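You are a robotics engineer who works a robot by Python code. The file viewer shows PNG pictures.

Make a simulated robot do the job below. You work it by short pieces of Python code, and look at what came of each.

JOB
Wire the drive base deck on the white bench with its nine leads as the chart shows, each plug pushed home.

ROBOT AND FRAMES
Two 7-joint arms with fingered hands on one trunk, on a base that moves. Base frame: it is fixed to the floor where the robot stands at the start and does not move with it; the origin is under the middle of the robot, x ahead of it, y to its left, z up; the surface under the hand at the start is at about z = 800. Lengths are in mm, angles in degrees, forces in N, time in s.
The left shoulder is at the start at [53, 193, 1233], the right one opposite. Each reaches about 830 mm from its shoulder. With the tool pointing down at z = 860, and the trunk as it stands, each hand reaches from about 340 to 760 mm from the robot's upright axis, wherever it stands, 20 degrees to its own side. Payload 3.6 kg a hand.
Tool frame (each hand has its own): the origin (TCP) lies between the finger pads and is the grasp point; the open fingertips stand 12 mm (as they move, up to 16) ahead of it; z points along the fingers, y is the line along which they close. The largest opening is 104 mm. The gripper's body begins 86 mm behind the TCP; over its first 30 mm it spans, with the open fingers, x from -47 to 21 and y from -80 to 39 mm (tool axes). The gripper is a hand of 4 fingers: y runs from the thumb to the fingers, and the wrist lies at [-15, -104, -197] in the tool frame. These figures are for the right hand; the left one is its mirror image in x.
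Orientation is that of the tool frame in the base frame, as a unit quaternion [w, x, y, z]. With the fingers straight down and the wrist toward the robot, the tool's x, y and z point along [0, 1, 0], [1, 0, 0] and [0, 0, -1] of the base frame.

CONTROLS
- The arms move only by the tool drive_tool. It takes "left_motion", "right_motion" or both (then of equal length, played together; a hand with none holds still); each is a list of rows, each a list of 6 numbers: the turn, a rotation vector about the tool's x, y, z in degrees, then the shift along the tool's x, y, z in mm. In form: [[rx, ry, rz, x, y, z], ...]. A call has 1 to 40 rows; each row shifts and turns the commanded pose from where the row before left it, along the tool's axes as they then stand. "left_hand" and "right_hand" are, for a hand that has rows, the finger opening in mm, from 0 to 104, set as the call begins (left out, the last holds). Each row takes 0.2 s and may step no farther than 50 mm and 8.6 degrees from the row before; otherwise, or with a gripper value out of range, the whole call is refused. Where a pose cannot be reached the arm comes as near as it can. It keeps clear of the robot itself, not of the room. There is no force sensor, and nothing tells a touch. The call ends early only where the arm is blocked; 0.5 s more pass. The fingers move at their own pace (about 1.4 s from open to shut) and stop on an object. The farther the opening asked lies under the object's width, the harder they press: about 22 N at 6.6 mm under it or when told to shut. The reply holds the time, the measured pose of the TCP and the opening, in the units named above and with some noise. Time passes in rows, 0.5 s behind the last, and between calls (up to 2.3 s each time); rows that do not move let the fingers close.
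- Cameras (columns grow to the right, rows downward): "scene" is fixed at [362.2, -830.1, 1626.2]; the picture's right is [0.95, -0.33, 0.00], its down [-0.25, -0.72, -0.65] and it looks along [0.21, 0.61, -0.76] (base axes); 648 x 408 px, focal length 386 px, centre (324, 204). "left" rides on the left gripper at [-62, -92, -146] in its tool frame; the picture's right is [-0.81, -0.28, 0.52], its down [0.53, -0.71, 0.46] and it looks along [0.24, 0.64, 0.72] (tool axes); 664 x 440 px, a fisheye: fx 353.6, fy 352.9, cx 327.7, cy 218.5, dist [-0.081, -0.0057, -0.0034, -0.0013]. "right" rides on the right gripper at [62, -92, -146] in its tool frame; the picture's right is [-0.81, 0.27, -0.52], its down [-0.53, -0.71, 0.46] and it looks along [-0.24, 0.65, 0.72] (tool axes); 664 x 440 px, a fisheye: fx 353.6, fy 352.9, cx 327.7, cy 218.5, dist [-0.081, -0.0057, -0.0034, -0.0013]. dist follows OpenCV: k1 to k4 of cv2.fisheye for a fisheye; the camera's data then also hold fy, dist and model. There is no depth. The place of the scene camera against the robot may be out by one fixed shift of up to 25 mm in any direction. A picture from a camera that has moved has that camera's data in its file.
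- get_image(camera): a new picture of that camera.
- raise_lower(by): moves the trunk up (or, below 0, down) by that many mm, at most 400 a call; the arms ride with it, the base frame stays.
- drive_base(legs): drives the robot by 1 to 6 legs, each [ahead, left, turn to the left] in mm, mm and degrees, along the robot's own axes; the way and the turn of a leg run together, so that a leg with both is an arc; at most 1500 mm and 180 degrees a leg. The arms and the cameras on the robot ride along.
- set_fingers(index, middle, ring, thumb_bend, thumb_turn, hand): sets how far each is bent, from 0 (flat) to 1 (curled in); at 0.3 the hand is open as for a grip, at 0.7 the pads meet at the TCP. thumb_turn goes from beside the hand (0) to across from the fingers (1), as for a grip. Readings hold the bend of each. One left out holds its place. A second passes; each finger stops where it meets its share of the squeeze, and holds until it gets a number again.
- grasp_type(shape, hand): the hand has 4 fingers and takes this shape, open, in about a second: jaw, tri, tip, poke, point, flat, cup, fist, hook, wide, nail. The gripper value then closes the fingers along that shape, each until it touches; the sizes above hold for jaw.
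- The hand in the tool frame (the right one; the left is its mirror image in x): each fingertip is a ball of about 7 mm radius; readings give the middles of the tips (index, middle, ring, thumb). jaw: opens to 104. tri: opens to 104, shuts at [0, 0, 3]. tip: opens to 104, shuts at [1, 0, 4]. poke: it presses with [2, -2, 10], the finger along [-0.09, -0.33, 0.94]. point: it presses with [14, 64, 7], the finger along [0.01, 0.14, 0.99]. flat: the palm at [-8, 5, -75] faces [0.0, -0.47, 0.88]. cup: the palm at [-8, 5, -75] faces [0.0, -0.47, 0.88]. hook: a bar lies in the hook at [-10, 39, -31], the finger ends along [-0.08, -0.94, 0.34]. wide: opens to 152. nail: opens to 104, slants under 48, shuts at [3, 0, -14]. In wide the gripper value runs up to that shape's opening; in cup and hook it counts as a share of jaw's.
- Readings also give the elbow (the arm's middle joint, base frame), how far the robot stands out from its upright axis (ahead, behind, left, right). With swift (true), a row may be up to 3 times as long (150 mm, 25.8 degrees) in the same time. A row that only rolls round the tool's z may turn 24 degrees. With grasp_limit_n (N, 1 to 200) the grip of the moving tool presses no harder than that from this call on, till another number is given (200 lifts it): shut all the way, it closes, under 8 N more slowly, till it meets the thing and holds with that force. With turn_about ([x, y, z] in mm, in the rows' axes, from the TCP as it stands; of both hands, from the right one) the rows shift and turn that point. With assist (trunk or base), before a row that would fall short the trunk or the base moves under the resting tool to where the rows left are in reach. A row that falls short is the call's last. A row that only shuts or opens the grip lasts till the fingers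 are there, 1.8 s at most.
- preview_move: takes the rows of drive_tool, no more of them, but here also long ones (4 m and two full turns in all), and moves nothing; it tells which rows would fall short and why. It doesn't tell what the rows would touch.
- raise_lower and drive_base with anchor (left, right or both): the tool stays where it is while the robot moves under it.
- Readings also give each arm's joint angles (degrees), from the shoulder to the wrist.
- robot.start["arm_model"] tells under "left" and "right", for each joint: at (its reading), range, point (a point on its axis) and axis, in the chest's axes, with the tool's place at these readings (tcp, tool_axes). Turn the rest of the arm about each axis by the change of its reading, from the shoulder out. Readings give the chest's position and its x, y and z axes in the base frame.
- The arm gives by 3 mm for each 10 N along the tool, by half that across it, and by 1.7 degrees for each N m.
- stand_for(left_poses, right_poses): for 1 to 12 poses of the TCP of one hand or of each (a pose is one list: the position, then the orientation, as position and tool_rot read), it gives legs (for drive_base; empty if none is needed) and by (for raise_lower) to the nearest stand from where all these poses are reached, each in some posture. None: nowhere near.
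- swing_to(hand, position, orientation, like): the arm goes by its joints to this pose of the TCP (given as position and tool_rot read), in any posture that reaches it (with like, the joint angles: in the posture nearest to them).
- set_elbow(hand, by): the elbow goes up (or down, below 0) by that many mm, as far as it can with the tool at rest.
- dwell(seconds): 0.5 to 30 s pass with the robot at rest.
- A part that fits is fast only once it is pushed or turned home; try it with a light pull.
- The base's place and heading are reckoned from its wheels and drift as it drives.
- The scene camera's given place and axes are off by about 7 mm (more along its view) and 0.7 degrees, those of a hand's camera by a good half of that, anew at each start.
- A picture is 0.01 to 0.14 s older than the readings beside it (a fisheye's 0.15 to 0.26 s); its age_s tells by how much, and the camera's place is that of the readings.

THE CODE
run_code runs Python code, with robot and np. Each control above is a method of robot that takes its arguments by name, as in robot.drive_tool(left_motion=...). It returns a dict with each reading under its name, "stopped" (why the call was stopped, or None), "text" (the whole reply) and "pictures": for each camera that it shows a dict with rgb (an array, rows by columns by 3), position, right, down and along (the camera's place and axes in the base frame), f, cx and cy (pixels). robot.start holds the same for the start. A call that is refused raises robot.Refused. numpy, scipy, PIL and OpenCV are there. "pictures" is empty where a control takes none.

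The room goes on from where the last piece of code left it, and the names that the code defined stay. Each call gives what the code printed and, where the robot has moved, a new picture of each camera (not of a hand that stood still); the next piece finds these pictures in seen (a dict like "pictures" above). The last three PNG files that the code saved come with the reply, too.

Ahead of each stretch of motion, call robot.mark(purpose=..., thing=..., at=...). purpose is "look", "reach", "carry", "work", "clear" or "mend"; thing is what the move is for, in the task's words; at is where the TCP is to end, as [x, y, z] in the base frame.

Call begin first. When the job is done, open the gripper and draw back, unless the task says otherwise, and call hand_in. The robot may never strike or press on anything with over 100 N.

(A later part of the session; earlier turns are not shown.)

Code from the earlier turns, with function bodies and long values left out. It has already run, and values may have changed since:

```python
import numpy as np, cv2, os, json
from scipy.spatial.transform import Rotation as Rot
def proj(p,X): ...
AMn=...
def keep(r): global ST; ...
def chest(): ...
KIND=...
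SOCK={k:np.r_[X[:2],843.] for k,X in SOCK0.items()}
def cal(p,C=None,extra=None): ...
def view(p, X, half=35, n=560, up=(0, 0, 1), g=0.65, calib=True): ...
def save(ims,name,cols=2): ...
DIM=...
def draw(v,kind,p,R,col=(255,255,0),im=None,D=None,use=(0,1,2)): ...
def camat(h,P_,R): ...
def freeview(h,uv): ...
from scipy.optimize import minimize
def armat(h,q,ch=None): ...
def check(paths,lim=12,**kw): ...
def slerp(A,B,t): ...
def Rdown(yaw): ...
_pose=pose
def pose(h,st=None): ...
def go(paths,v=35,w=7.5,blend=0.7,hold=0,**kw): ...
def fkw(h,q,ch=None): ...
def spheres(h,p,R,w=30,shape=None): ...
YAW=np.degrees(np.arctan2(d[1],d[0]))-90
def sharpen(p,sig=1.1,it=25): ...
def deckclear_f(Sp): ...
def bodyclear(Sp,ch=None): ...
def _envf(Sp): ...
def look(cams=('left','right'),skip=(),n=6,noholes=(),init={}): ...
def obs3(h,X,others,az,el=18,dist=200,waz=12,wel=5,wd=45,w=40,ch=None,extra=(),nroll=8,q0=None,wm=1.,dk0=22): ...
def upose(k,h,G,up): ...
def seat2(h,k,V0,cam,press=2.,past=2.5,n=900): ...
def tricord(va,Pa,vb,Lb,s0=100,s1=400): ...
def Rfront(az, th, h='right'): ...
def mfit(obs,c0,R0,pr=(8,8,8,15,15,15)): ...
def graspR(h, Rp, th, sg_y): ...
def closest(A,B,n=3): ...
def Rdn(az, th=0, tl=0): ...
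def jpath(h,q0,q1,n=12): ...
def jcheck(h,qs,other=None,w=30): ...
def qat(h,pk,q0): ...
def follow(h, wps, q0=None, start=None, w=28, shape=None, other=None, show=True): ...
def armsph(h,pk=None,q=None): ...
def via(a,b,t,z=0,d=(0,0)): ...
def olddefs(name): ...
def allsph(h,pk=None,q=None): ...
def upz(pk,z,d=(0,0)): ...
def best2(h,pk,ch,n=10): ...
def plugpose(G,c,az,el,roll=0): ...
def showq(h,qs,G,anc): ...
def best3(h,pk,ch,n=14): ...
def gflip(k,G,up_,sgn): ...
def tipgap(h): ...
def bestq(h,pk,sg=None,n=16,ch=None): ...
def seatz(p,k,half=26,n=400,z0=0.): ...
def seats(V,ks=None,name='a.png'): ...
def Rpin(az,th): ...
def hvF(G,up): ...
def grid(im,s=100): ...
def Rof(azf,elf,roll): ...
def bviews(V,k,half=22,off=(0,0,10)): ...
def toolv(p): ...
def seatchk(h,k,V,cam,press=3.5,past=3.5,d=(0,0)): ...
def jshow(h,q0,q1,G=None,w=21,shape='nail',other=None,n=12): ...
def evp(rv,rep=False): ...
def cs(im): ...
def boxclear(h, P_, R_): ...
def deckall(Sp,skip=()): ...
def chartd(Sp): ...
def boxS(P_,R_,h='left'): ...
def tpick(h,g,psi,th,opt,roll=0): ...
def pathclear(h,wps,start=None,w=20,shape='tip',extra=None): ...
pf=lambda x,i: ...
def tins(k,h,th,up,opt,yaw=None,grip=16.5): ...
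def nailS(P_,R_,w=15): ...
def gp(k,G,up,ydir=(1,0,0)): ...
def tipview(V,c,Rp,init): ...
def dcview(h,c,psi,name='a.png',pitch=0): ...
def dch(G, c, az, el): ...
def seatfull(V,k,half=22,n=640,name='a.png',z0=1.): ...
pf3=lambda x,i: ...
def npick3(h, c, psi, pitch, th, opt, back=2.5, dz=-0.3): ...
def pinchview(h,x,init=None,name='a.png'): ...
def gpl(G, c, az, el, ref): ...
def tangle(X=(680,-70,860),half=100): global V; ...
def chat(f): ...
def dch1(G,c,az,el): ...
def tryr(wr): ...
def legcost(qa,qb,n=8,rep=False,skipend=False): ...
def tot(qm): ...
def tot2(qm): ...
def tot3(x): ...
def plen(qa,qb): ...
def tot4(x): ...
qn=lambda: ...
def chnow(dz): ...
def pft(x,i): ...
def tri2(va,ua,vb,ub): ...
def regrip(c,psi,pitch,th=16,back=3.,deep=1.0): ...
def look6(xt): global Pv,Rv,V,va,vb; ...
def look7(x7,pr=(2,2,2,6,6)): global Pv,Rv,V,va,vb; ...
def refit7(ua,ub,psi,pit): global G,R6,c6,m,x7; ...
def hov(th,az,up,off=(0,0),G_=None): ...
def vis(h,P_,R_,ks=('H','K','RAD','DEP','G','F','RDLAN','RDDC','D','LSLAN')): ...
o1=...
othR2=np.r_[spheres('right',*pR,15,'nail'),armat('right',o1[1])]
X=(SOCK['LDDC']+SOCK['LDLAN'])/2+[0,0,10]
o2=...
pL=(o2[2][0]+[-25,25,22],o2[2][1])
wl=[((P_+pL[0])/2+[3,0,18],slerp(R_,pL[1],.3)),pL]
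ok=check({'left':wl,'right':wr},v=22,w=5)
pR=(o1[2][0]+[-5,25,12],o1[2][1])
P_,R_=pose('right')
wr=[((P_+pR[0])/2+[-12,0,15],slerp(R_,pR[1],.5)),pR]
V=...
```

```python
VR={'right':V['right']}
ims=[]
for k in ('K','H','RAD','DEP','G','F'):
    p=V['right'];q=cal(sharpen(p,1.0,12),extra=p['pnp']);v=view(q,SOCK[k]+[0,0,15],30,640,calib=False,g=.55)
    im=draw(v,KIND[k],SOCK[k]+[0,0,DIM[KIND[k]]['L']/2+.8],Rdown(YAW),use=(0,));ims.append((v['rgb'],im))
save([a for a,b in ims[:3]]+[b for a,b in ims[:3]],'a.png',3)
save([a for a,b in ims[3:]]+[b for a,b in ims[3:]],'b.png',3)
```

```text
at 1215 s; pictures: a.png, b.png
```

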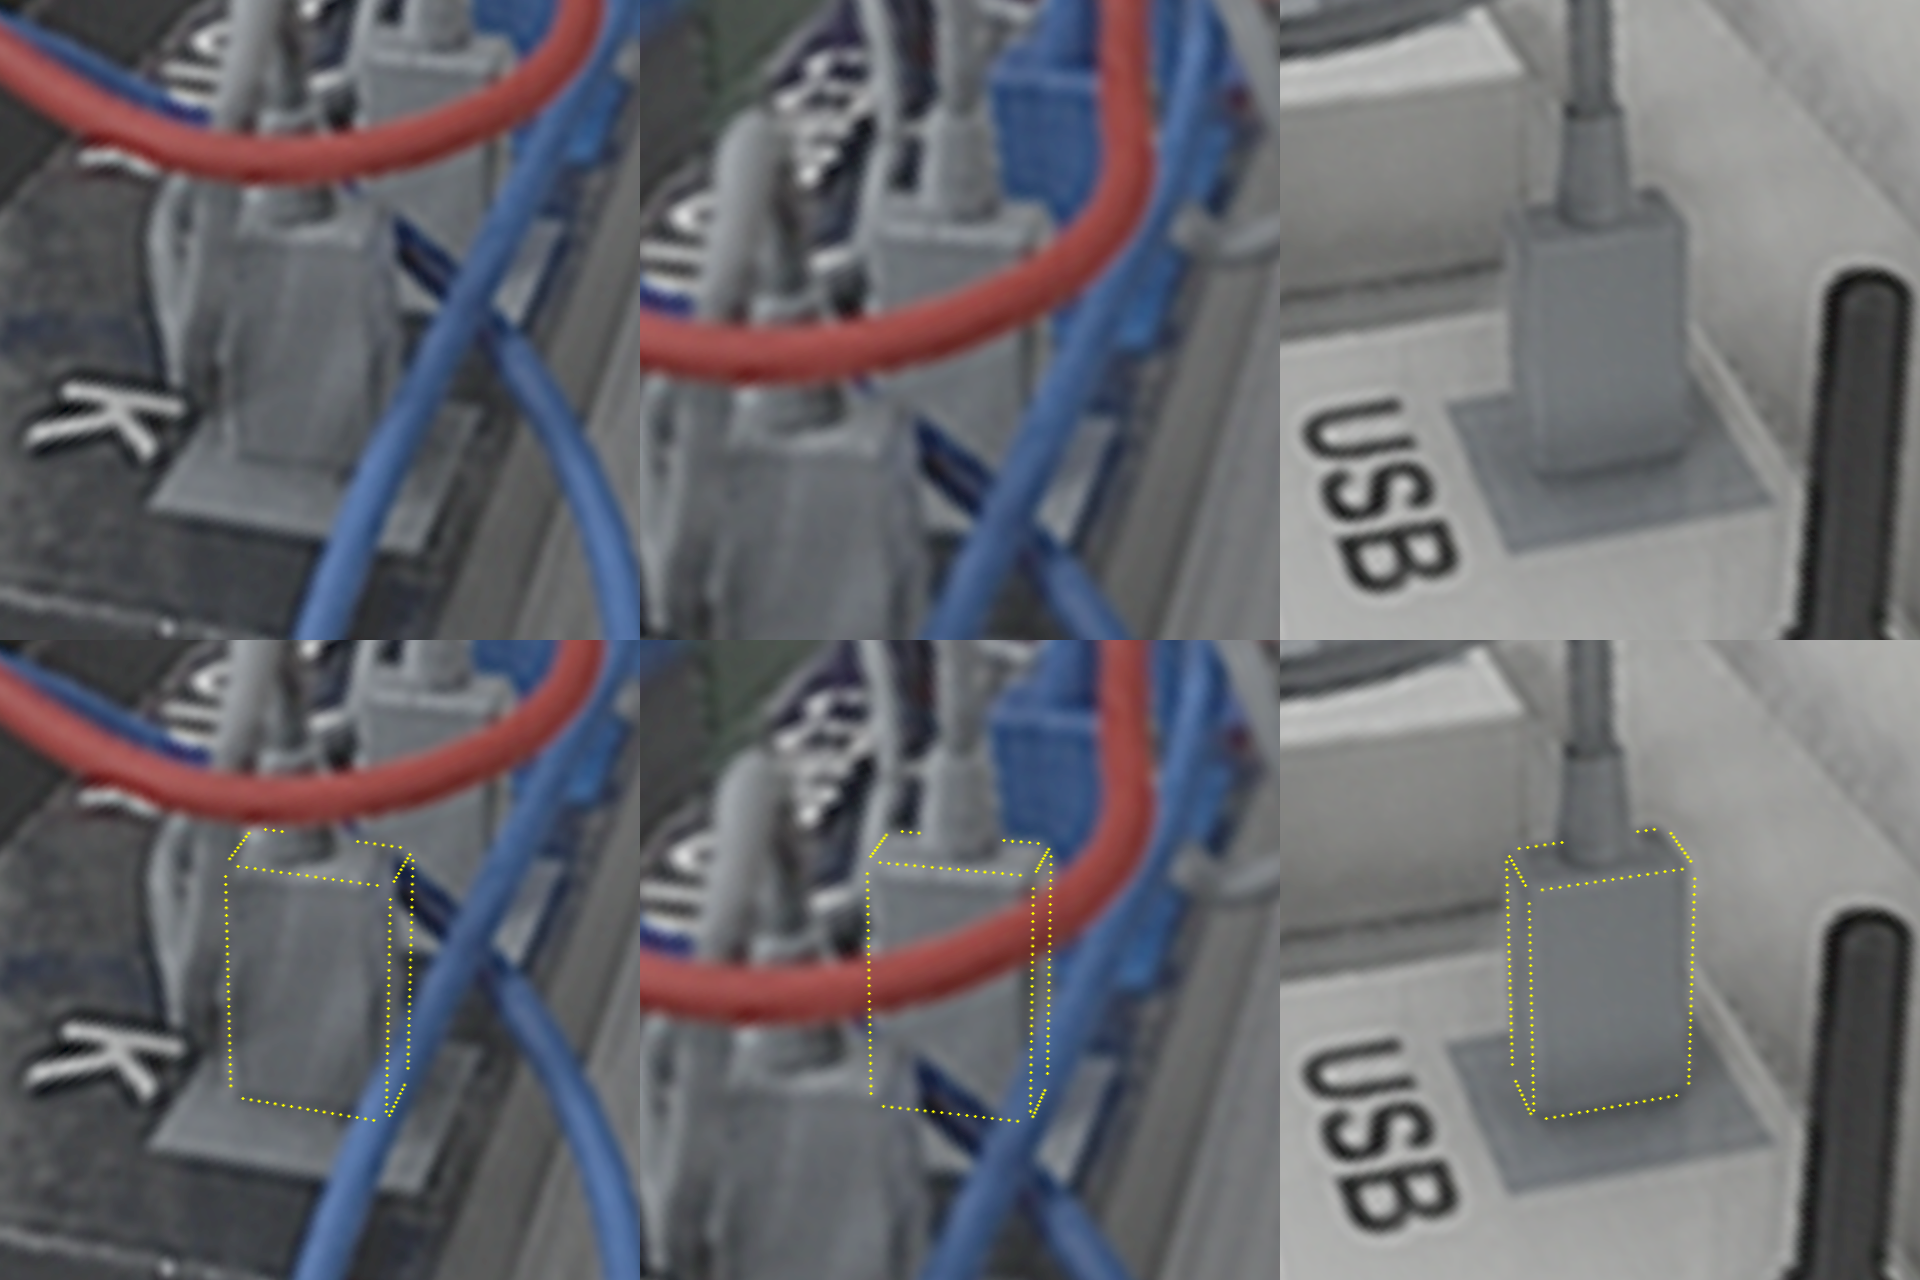

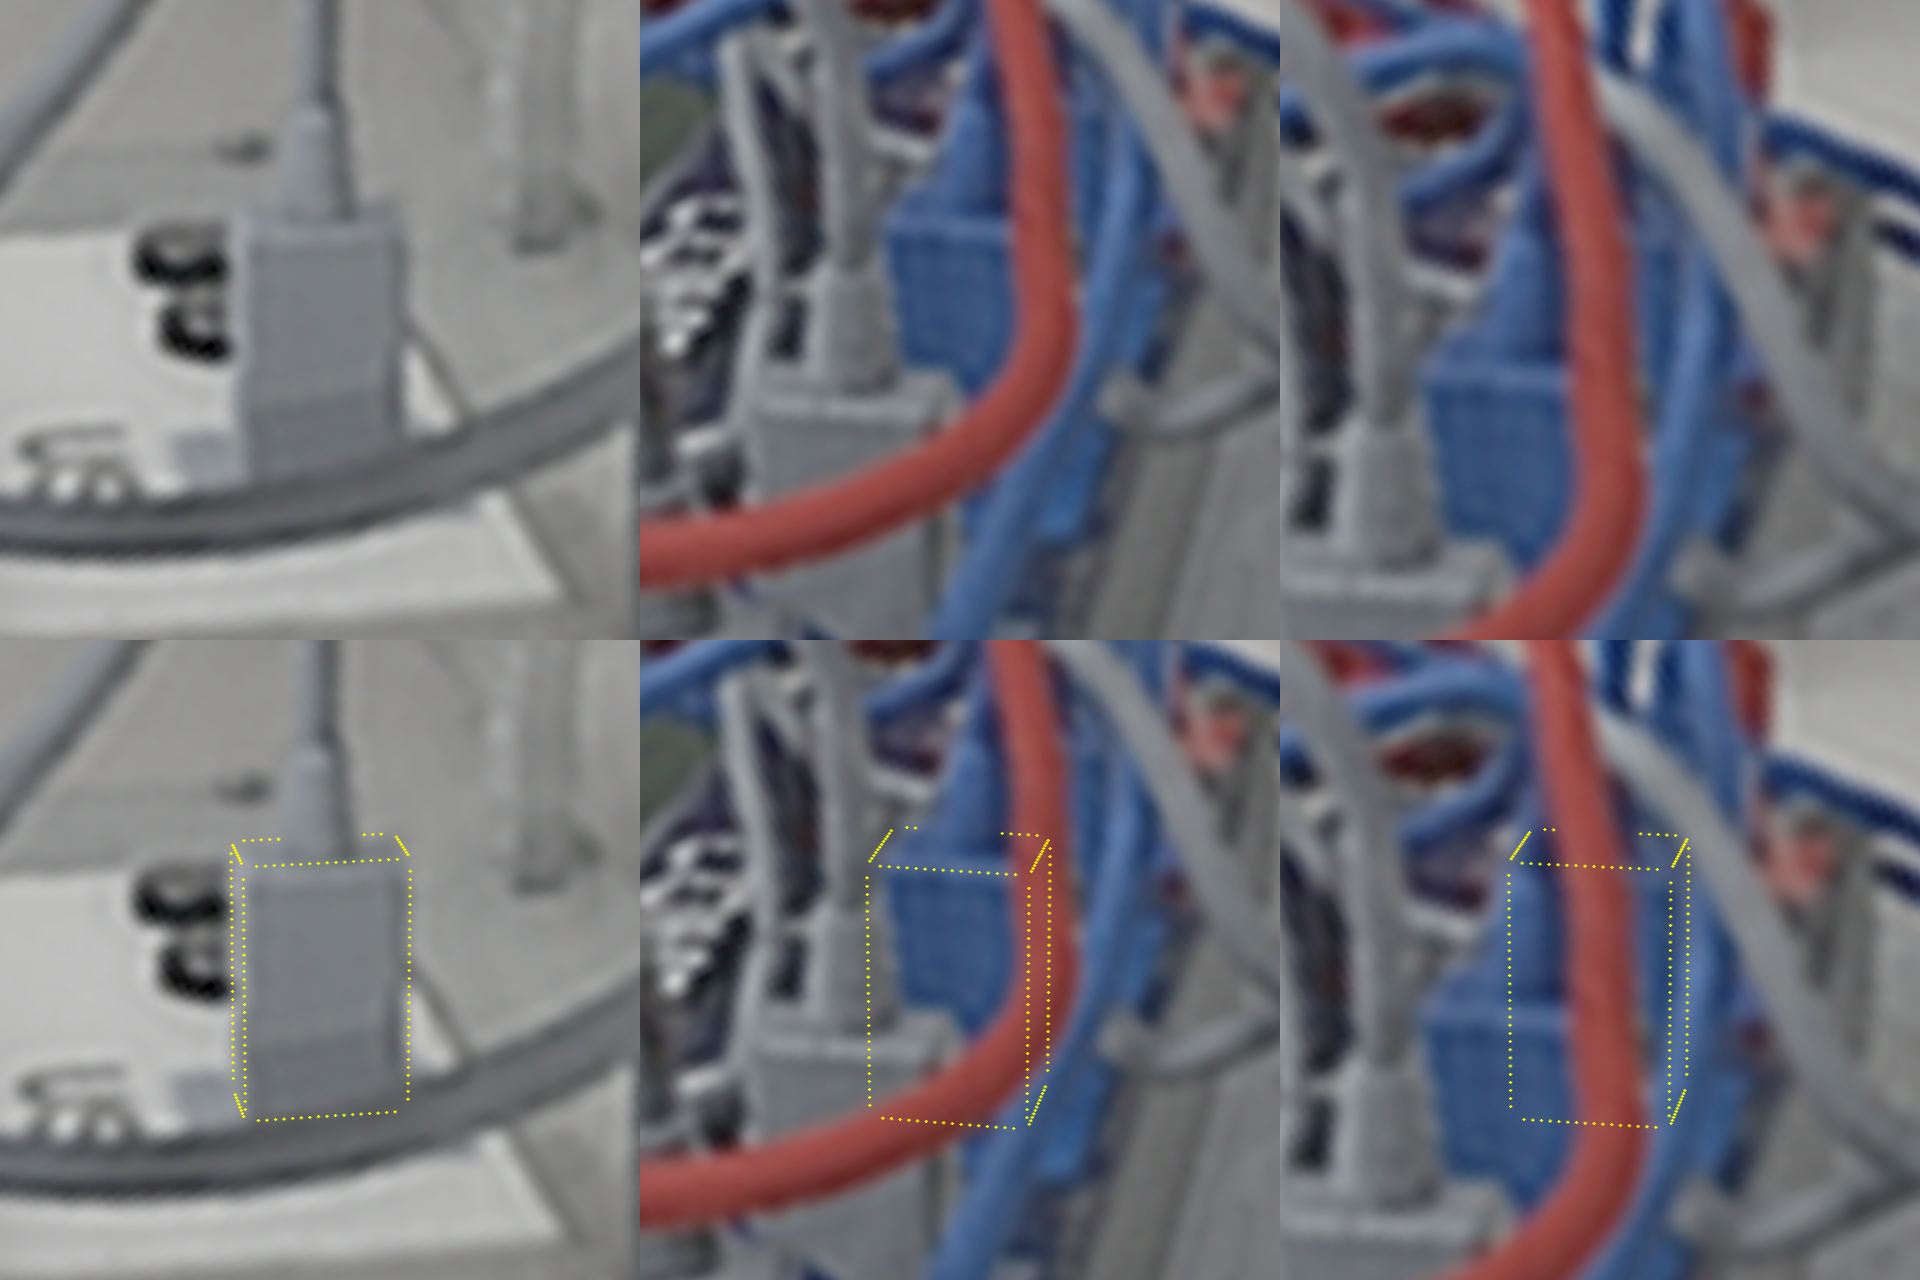

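```python
print(DIM)
for k in ('RAD','K','H','DEP'): seatfull(VR,k,name='c.png')
p=V['right'];q=cal(p,extra=p['pnp'])
save([view(q,SOCK[k]+[0,0,10],21,900,calib=False,g=.8)['rgb'] for k in ('RAD','K')],'a.png')
```

```text
{'LAN': {'L': 25, 'W': 15, 'T': 11.6, 'l': 12, 'w': 11.7, 't': 8, 'r0': 3.9, 'r1': 2.4, 'rl': 10}, 'USB': {'L': 25, 'W': 15.5, 'T': 8, 'l': 8.5, 'w': 12, 't': 4.5, 'r0': 3.6, 'r1': 2.5, 'rl': 9.5}, 'DC': {'L': 25, 'W': 11.4, 'T': 11.4, 'l': 9.2, 'w': 5.2, 't': 5.2, 'r0': 4, 'r1': 2.8, 'rl': 10}}
RAD offset, top lean [ 0.26  0.13  0.49 -0.66  3.22]
K offset, top lean [0.25 0.05 0.49 0.34 0.17]
H offset, top lean [ 0.14 -0.14  2.47  1.09 -2.6 ]
DEP offset, top lean [-0.16  0.09  0.49  0.05 -0.12]
at 1215 s; pictures: c.png, a.png
```

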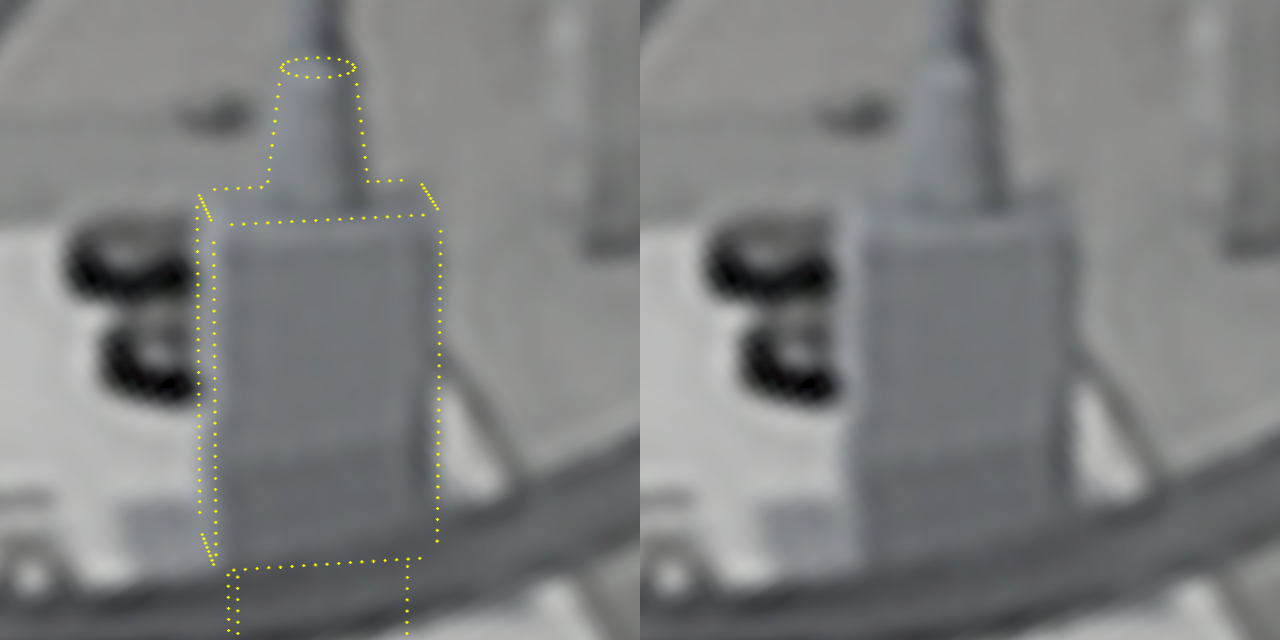

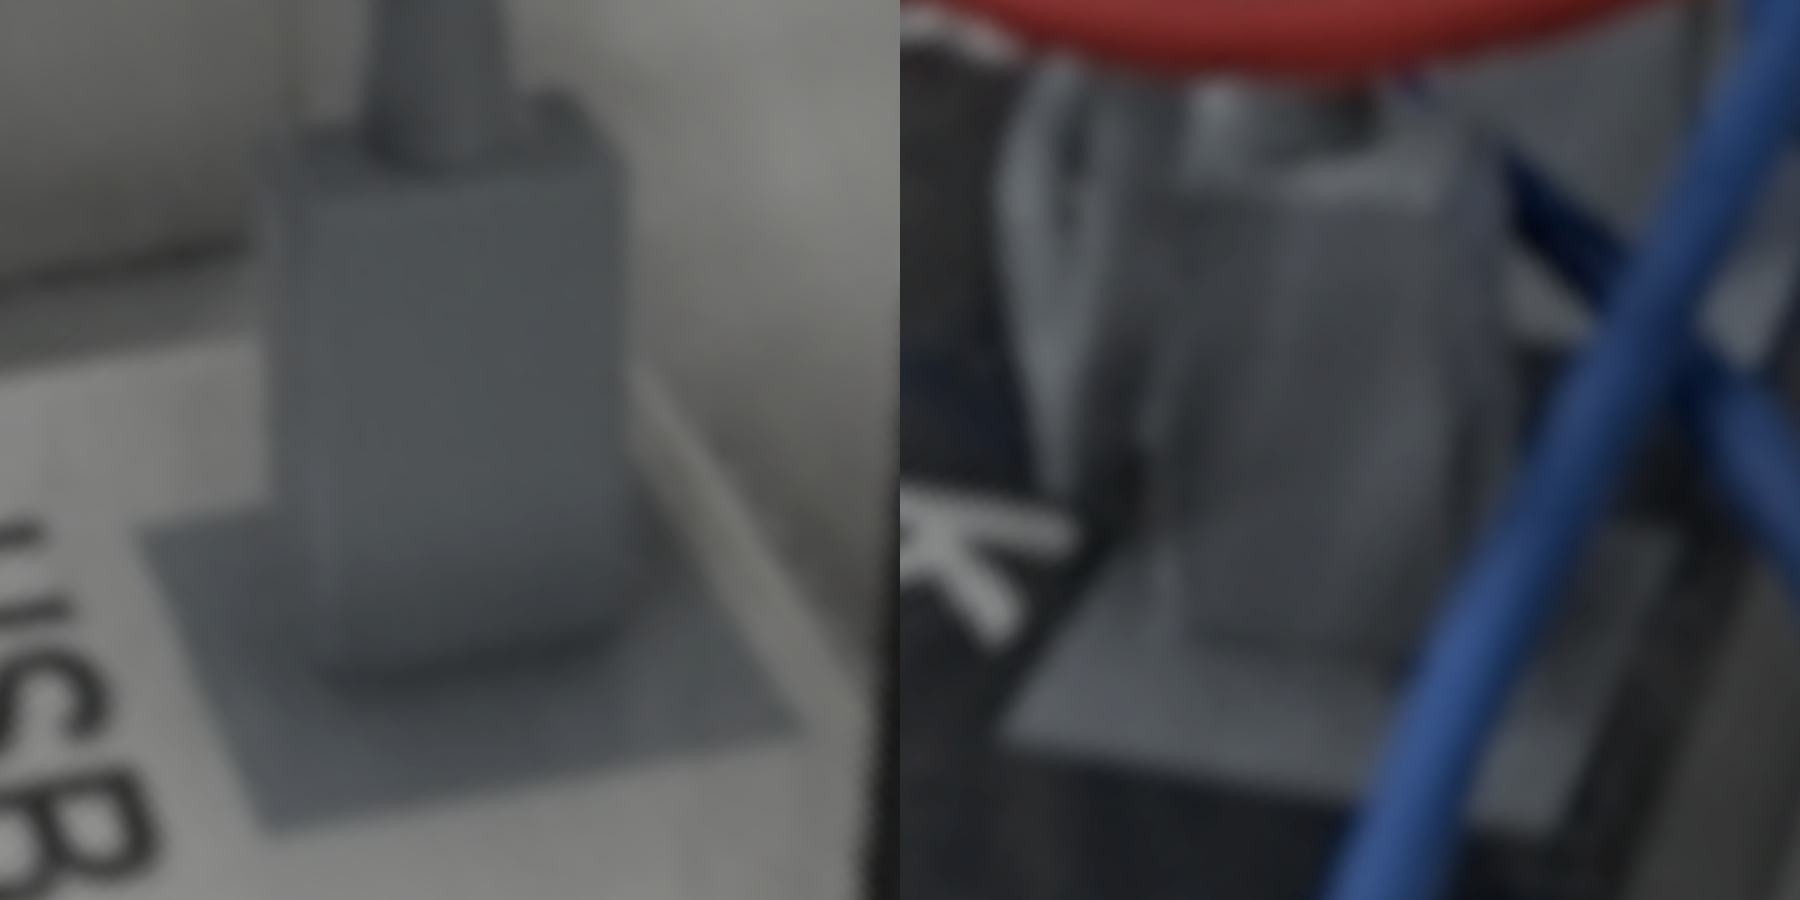

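```python
p=V['right'];q=cal(sharpen(p,1.0,12),extra=p['pnp']);ims=[]
for k,z in (('H',None),('H',.5),('H',2.5),('K',.5),('DEP',.5),('G',.5)):
    v=view(q,SOCK[k]+[0,0,26],17,640,calib=False,g=.6)
    ims.append(v['rgb'] if z is None else draw(v,KIND[k],SOCK[k]+[0,0,12.5+z],Rdown(YAW)))
save(ims,'a.png',3)
```

```text
at 1215 s; pictures: a.png
```

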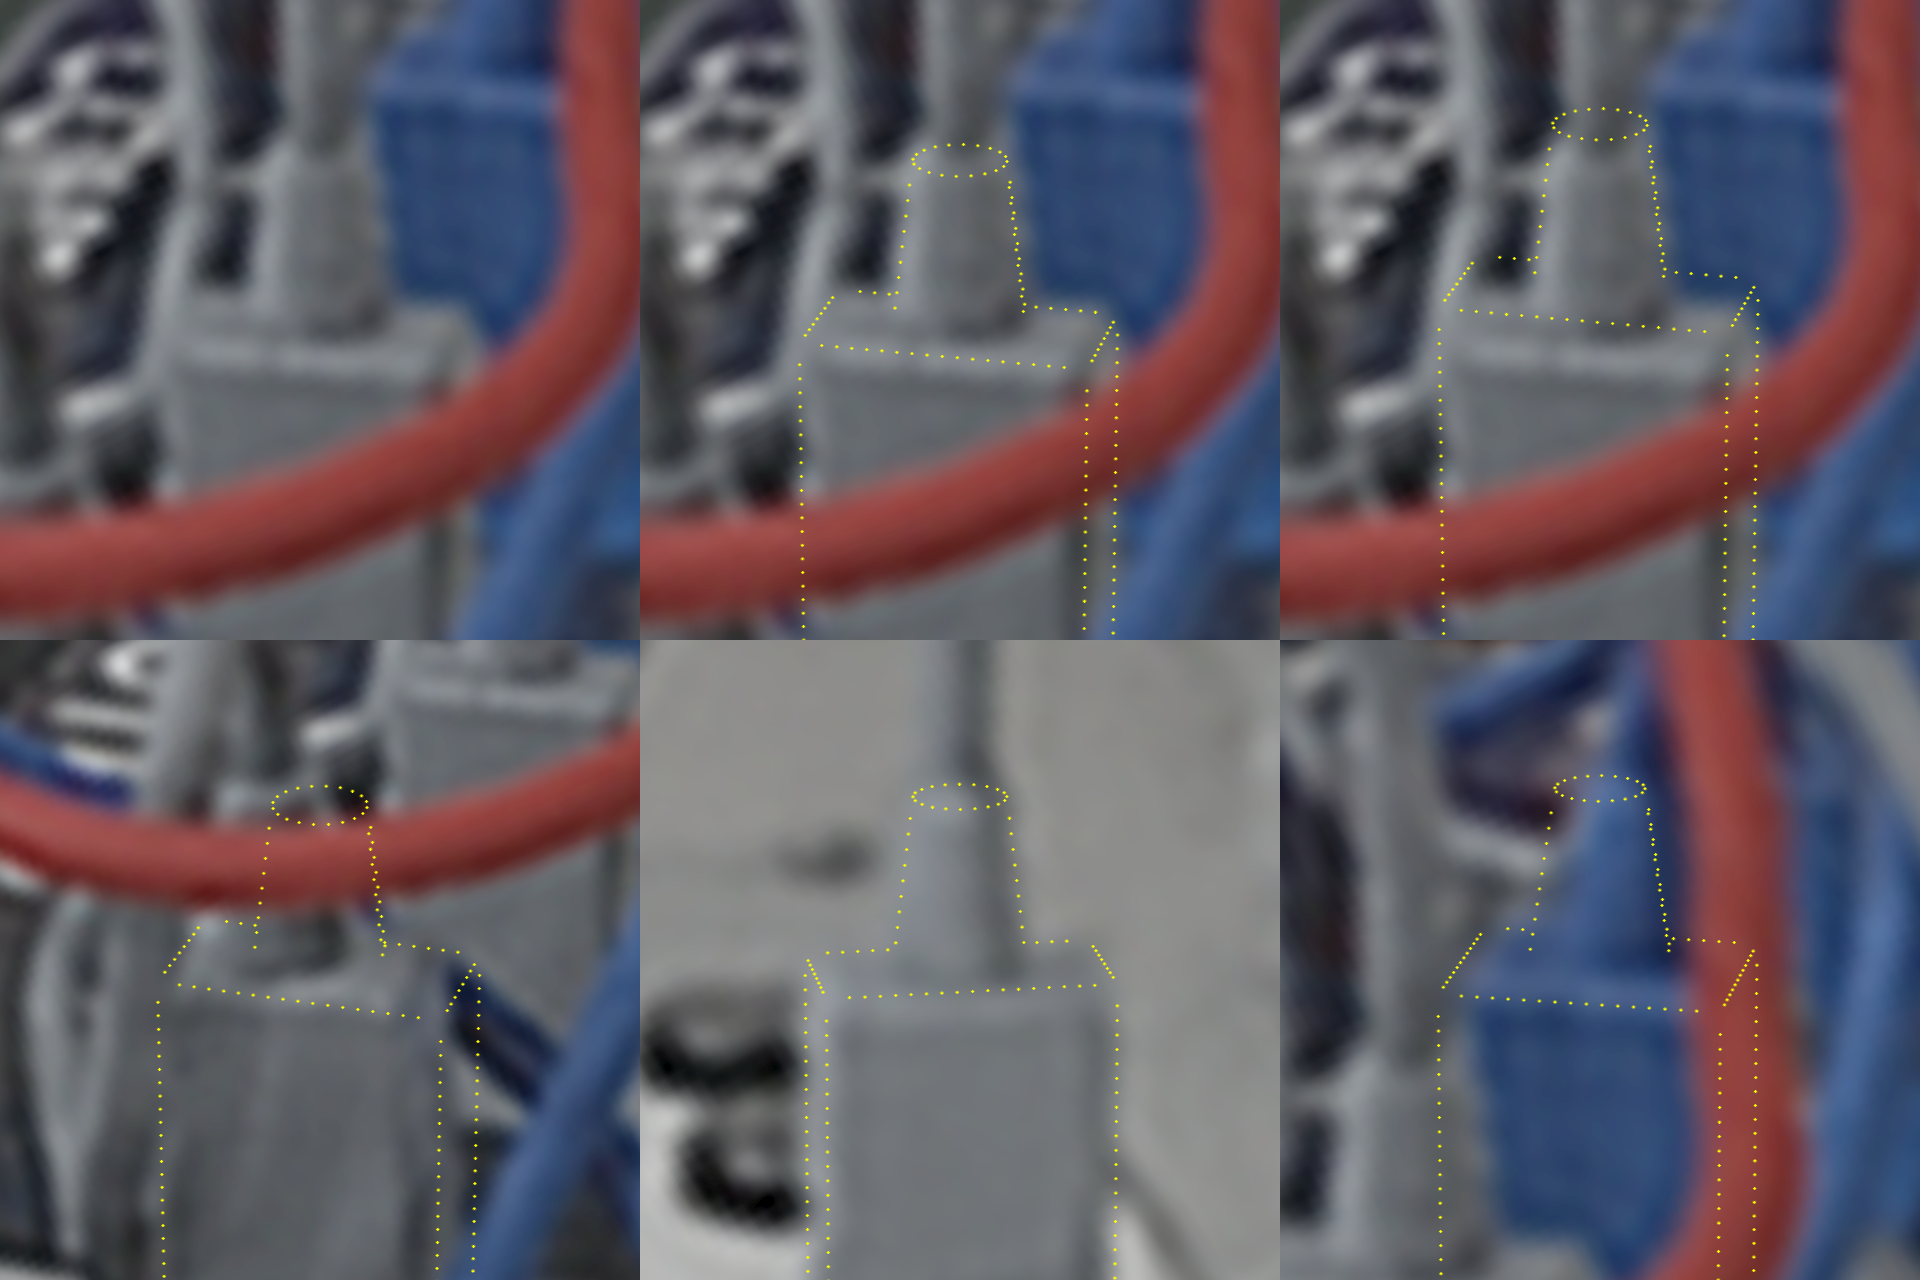

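```python
ch_=chest();qL=np.array(ST['left_joint angles'],float);qR=np.array(ST['right_joint angles'],float);rngL=AMn['left']['rng'];print(rngL.round().tolist())
def rayclear(c,X,A):
    d=X-c;L_=np.linalg.norm(d);d=d/L_;t=np.clip((A[:,:3]-c)@d,0,L_);return (np.linalg.norm(A[:,:3]-c-t[:,None]*d,axis=1)-A[:,3]).min()
def evL(q,rep=False):
    P_,R_=fkw('left',q,ch_);Sp=spheres('left',P_,R_,30,'nail');A=armat('left',q,ch_);al=np.r_[Sp,A];c=camat('left',P_,R_);J=np.sum(((q-qL)/60)**2)
    rc=999
    for k in ('LDDC','LDLAN','LSDC'):
        X=SOCK[k]+[0,0,12];d=X-c['position'];fv=freeview('left',proj(c,X)) if d@c['along']>0 else -200;J+=(max(0,35-fv)/12)**2;rc=min(rc,rayclear(c['position'],X,A))
    d=SOCK['LDLAN']-c['position'];el=-np.degrees(np.arcsin(d[2]/np.linalg.norm(d)))
    J+=(max(0,el-33)/4)**2+(max(0,np.linalg.norm(d)-300)/30)**2+(max(0,25-rc)/6)**2+(max(0,-35-q[6])/5)**2
    en=min(_envf(al).values());dk=deckclear_f(al);mg=np.min(np.minimum(q-rngL[:,0],rngL[:,1]-q));bd=bodyclear(al[:21],ch_)
    J+=(max(0,55-en)/6)**2+(max(0,90-dk)/8)**2+(max(0,20-mg)/4)**2+(max(0,50-bd)/8)**2
    if rep: print('J %.1f'%J,q.round(),'tcp',P_.round(),'z',R_[:,2].round(2),'el %d rc %d env %d deck %d body %d'%(el,rc,en,dk,bd),vis('left',P_,R_,ks=('LDDC','LDLAN','LSDC','CDC','F','A','B')))
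    return J
evL(qL,True);res=[]
rs=np.random.RandomState(0)
for i in range(6):
    o=minimize(evL,qL+[0,0,0,20,0,20,45]+rs.randn(7)*18,method='Powell',options=dict(xtol=.3,ftol=.01,maxfev=1200));evL(o.x,True);res.append((o.fun,o.x))
```

```text
[[-66.0, 170.0], [-23.0, 147.0], [-147.0, 147.0], [2.0, 144.0], [-164.0, 164.0], [-115.0, 115.0], [-172.0, 172.0]]
J 183.0 [  78.   40.  -13.   53.  110. -103.  -73.] tcp [722.  66. 882.] z [-0.08 -0.58 -0.81] el 26 rc -41 env 59 deck 88 body 247 (array([654., 216., 962.]), {'LDDC': (228, -103, 29), 'LDLAN': (270, -101, 24), 'LSDC': (339, -99, 19), 'CDC': (294, -79, 22), 'F': (375, -83, 17), 'A': (350, -114, 18), 'B': (389, -112, 16)})
J 37.4 [ 66. 139. -61. 141. 124.  -6. -25.] tcp [513. 169. 944.] z [ 0.17  0.03 -0.99] el 40 rc 74 env 45 deck 148 body 187 (array([ 386.,  128., 1070.]), {'LDDC': (327, -25, 41), 'LDLAN': (343, -35, 39), 'LSDC': (383, -46, 34), 'CDC': (424, -29, 30), 'A': (330, -58, 41)})
J 3.1 [ 74.  43. -17.  61. 104. -85. -29.] tcp [747.  57. 859.] z [-0.26 -0.63 -0.74] el 36 rc 18 env 51 deck 89 body 250 (array([678., 165., 990.]), {'LDDC': (211, -116, 40), 'LDLAN': (247, -111, 34), 'LSDC': (308, -105, 26), 'CDC': (258, -83, 32), 'F': (335, -86, 24)})
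J 2.8 [ 78.  44. -20.  50. 108. -92. -23.] tcp [731.  82. 859.] z [-0.38 -0.71 -0.6 ] el 32 rc 19 env 49 deck 94 body 252 (array([688., 200., 993.]), {'LDDC': (241, -114, 35), 'LDLAN': (279, -110, 30), 'LSDC': (342, -105, 24), 'CDC': (289, -86, 29), 'F': (368, -88, 22), 'A': (362, -121, 22), 'B': (399, -118, 20)})
J 10.2 [ 76.  46. -23.  70.  92. -84. -27.] tcp [743.  72. 843.] z [-0.26 -0.35 -0.9 ] el 41 rc 20 env 43 deck 87 body 254 (array([673., 138., 999.]), {'LDDC': (199, -120, 47), 'LDLAN': (230, -113, 39), 'LSDC': (288, -106, 30), 'CDC': (242, -81, 37), 'F': (315, -85, 27)})
J 2.0 [ 72.  38.   5.  56.  84. -95. -18.] tcp [743. 120. 857.] z [-0.25 -0.7  -0.67] el 32 rc 21 env 51 deck 86 body 246 (array([ 677.,  215., 1000.]), {'LDDC': (253, -110, 35), 'LDLAN': (291, -107, 30), 'LSDC': (356, -103, 24), 'CDC': (306, -84, 28), 'F': (385, -86, 22)})
J 5.3 [ 72.  43. -13.  68.  91. -87. -24.] tcp [743.  74. 850.] z [-0.25 -0.49 -0.84] el 39 rc 22 env 48 deck 96 body 251 (array([672., 154., 999.]), {'LDDC': (209, -116, 45), 'LDLAN': (242, -111, 37), 'LSDC': (302, -105, 29), 'CDC': (255, -81, 35), 'F': (330, -85, 26)})
at 1215 s; pictures: none, as the robot has not moved
```

```python
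qq=min(res,key=lambda r:r[0])[1];Pl,Rl=fkw('left',qq);pL2=(Pl+[-35,15,20],Rl)
print(pL2[0],vis('left',*pL2,ks=('LDDC','LDLAN','LSDC','CDC','F','A','B')))
Pr,Rr=pose('right');Rz_=Rot.from_rotvec([0,0,np.radians(-12)]).as_matrix();pR2=(np.array([640,-265,1015.]),Rz_@Rr)
print(vis('right',*pR2))
ql,_,_,_=follow('left',[pL2],w=16,shape='nail');qr,_,_,_=follow('right',[pR2],w=15,shape='nail');evL(ql,True)
ok=check({'left':[pL2],'right':[pR2]},lim=30,v=20,w=6);print(ok)
```

```text
[707.73 134.94 877.09] (array([ 642.,  230., 1020.]), {'LDDC': (269, -99, 38), 'LDLAN': (308, -98, 33), 'LSDC': (372, -96, 26), 'CDC': (333, -78, 30), 'F': (410, -81, 24)})
(array([ 612., -444.,  990.]), {'H': (268, 70, 31), 'K': (234, 66, 36), 'DEP': (352, 56, 23), 'G': (306, 72, 26), 'F': (344, 74, 23), 'RDLAN': (211, 99, 40), 'LSLAN': (270, 93, 30)})
n 11 err 0.0 margin 13 {'left': 38, 'door': 9, 'bench': 57} body 248 other 999 q [ 65  54 -12  66 108 -84 -15] elbow [387. 232. 966.]
n 5 err 0.1 margin 24 {'poster': 3} body 211 other 999 q [ 97  67 -66 120 -32  41  29] elbow [ 395. -680. 1054.]
J 59.3 [ 65.  54. -12.  66. 108. -84. -15.] tcp [708. 135. 877.] z [-0.25 -0.7  -0.67] el 34 rc 32 env 9 deck 120 body 264 (array([ 642.,  230., 1020.]), {'LDDC': (269, -99, 38), 'LDLAN': (308, -98, 33), 'LSDC': (372, -96, 26), 'CDC': (333, -78, 30), 'F': (410, -81, 24)})
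left max err 0.3 q end [ 65.  54. -12.  66. 108. -84. -15.] elbow [387. 232. 966.] wrist [662. 318. 997.]
  clear {'left': 38, 'door': 9, 'back': 123, 'chart': 91, 'poster': 747, 'bench': 57, 'deck': 91} q6 max 103 worst elbow y 268
right max err 0.3 q end [ 97.  67. -66. 120. -32.  41.  29.] elbow [ 395. -680. 1054.] wrist [ 600. -476. 1076.]
  clear {'left': 666, 'door': 610, 'back': 93, 'chart': 77, 'poster': 2, 'bench': 113, 'deck': 75} q6 max 68 worst elbow y -684
rows 13 between arms 312
NOT OK: every row is in reach
False
at 1215 s; pictures: scene
```

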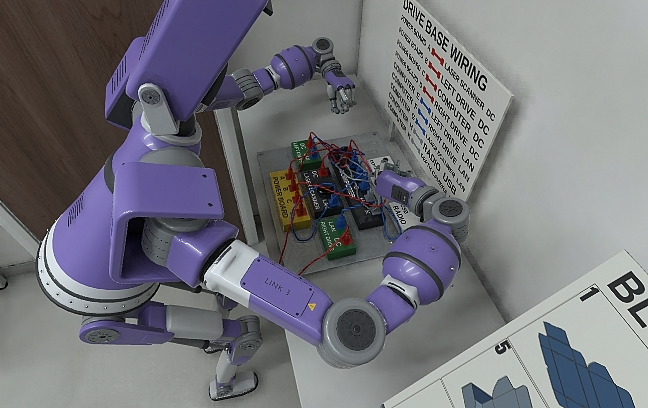

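```python
pL2=(Pl+[-15,-38,30],Rl)
print(pL2[0],vis('left',*pL2,ks=('LDDC','LDLAN','LSDC','CDC','F','A','B')))
ql,_,_,_=follow('left',[pL2],w=16,shape='nail');evL(ql,True)
if check({'left':[pL2]},lim=35,v=20,w=6):
    robot.mark(purpose='clear',thing='left hand away from the wired deck',at=[float(x) for x in pL2[0]])
    go({'left':[pL2]},v=20,w=6)
    VL=look(('left',),n=10)
    seats(VL,['LDDC','LDLAN','LSDC','CDC','E','F','G','A','B','C'])
```

```text
[727.73  81.94 887.09] (array([ 662.,  177., 1030.]), {'LDLAN': (275, -106, 40), 'LSDC': (334, -101, 32), 'CDC': (292, -80, 37), 'F': (365, -83, 29)})
n 11 err 0.0 margin 13 {'door': 22, 'bench': 52} body 248 other 999 q [ 67  51 -14  73 105 -80  -7] elbow [400. 220. 958.]
J 48.2 [ 67.  51. -14.  73. 105. -80.  -7.] tcp [728.  82. 887.] z [-0.25 -0.7  -0.67] el 42 rc 41 env 22 deck 96 body 260 (array([ 662.,  177., 1030.]), {'LDLAN': (275, -106, 40), 'LSDC': (334, -101, 32), 'CDC': (292, -80, 37), 'F': (365, -83, 29)})
left max err 0.0 q end [ 67.  51. -14.  73. 105. -80.  -7.] elbow [400. 220. 958.] wrist [ 682.  265. 1007.]
  clear {'left': 83, 'door': 22, 'back': 109, 'chart': 83, 'poster': 747, 'bench': 52, 'deck': 91} q6 max 103 worst elbow y 262
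rows 13 between arms 312
NOT OK: every row is in reach
at 1215 s; pictures: scene
```

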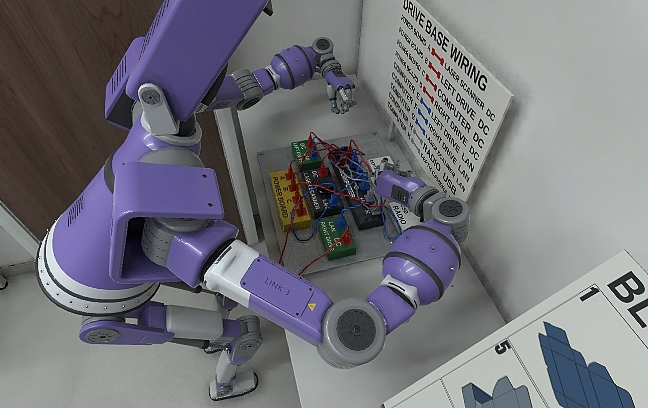

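```python
def evL2(x):
    q=qL.copy();q[[0,3,4,5,6]]=x;P_,R_=fkw('left',q,ch_);return evL(q)+(max(0,885-P_[2])/8)**2
o=minimize(evL2,np.array([80,50,110,-96,-25.]),method='Powell',options=dict(xtol=.3,ftol=.005,maxfev=1200));qq=qL.copy();qq[[0,3,4,5,6]]=o.x;evL(qq,True)
pL2=fkw('left',qq);ql,_,_,_=follow('left',[pL2],w=16,shape='nail');evL(ql,True)
ok=check({'left':[pL2]},lim=35,v=20,w=6);print(ok)
```

```text
J 5.9 [  79.   40.  -13.   52.   99. -100.  -17.] tcp [722.  72. 877.] z [-0.46 -0.67 -0.58] el 37 rc 18 env 59 deck 90 body 248 (array([ 695.,  189., 1016.]), {'LDDC': (250, -118, 41), 'LDLAN': (285, -113, 35), 'LSDC': (345, -107, 28), 'CDC': (292, -88, 34), 'F': (368, -89, 26), 'A': (367, -123, 26), 'B': (402, -119, 24)})
n 10 err 0.0 margin 13 {'door': 52} body 247 other 999 q [ 80  43 -21  52 106 -96 -18] elbow [454. 188. 970.]
J 4.0 [ 80.  43. -21.  52. 106. -96. -18.] tcp [722.  72. 877.] z [-0.46 -0.67 -0.58] el 37 rc 20 env 52 deck 92 body 251 (array([ 695.,  189., 1016.]), {'LDDC': (250, -118, 41), 'LDLAN': (285, -113, 35), 'LSDC': (345, -107, 28), 'CDC': (292, -88, 34), 'F': (368, -89, 26), 'A': (367, -123, 26), 'B': (402, -119, 24)})
left max err 0.3 q end [ 80.  43. -21.  52. 106. -96. -18.] elbow [454. 188. 970.] wrist [731. 269. 984.]
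  clear {'left': 84, 'door': 52, 'back': 97, 'chart': 77, 'poster': 746, 'bench': 65, 'deck': 91} q6 max 103 worst elbow y 226
rows 12 between arms 312
True
at 1215 s; pictures: scene
```

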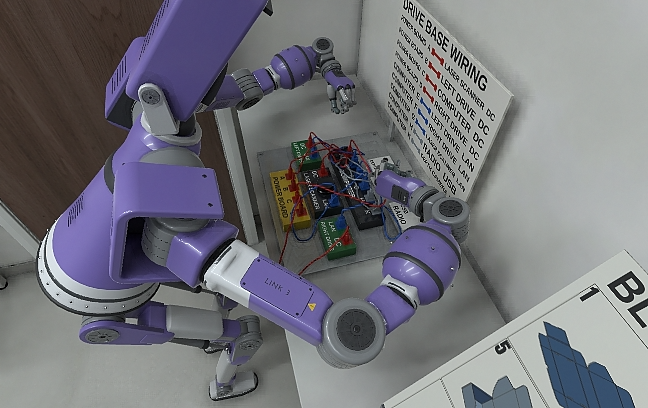

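```python
robot.mark(purpose='look',thing='left-drive and scanner plugs, whose cords were pressed',at=[float(x) for x in pL2[0]])
go({'left':[pL2]},v=20,w=6,left_hand=45)
VL=look(('left',),n=10)
seats(VL,['LDDC','LDLAN','LSDC','CDC','E','F','G','A','B','C'])
p=VL['left'];q=cal(p,extra=p['pnp'])
save([view(q,SOCK[k]+[0,0,14],26,640,calib=False,g=.6)['rgb'] for k in ('LDDC','LDLAN','LSDC')],'b.png',3)
```

```text
left at [722.3  72.4 875.6] err [-0.03  0.35 -1.89] 0.13 deg w 43.9 q [ 80.  44. -21.  53. 106. -96. -17.] elbow [452.9, 193.1, 970.1] t 1218.0
left 0 666 med 0.25 [-0.04 -0.9  -0.18 -3.21 -0.22  1.12] sd [0.28 0.16 0.31]
LDDC left [ 0.58 -0.26  2.83] dist 257 el 42
LDLAN left [-0.24  0.09  2.99] dist 291 el 36
LSDC left [ 0.3  -0.08  0.36] dist 350 el 29
CDC left [-0.24  0.01  0.86] dist 298 el 35
E left [0.26 0.   0.32] dist 334 el 31
F left [ 0.19 -0.    2.08] dist 372 el 27
G left [-0.08 -0.    1.37] dist 412 el 25
A left [ 0.19 -0.12 -0.37] dist 371 el 28
B left [-0.15  0.09  3.64] dist 406 el 25
C left [ 0.08 -0.04 -0.24] dist 442 el 23
at 1218 s; pictures: scene, left, a.png, b.png
```

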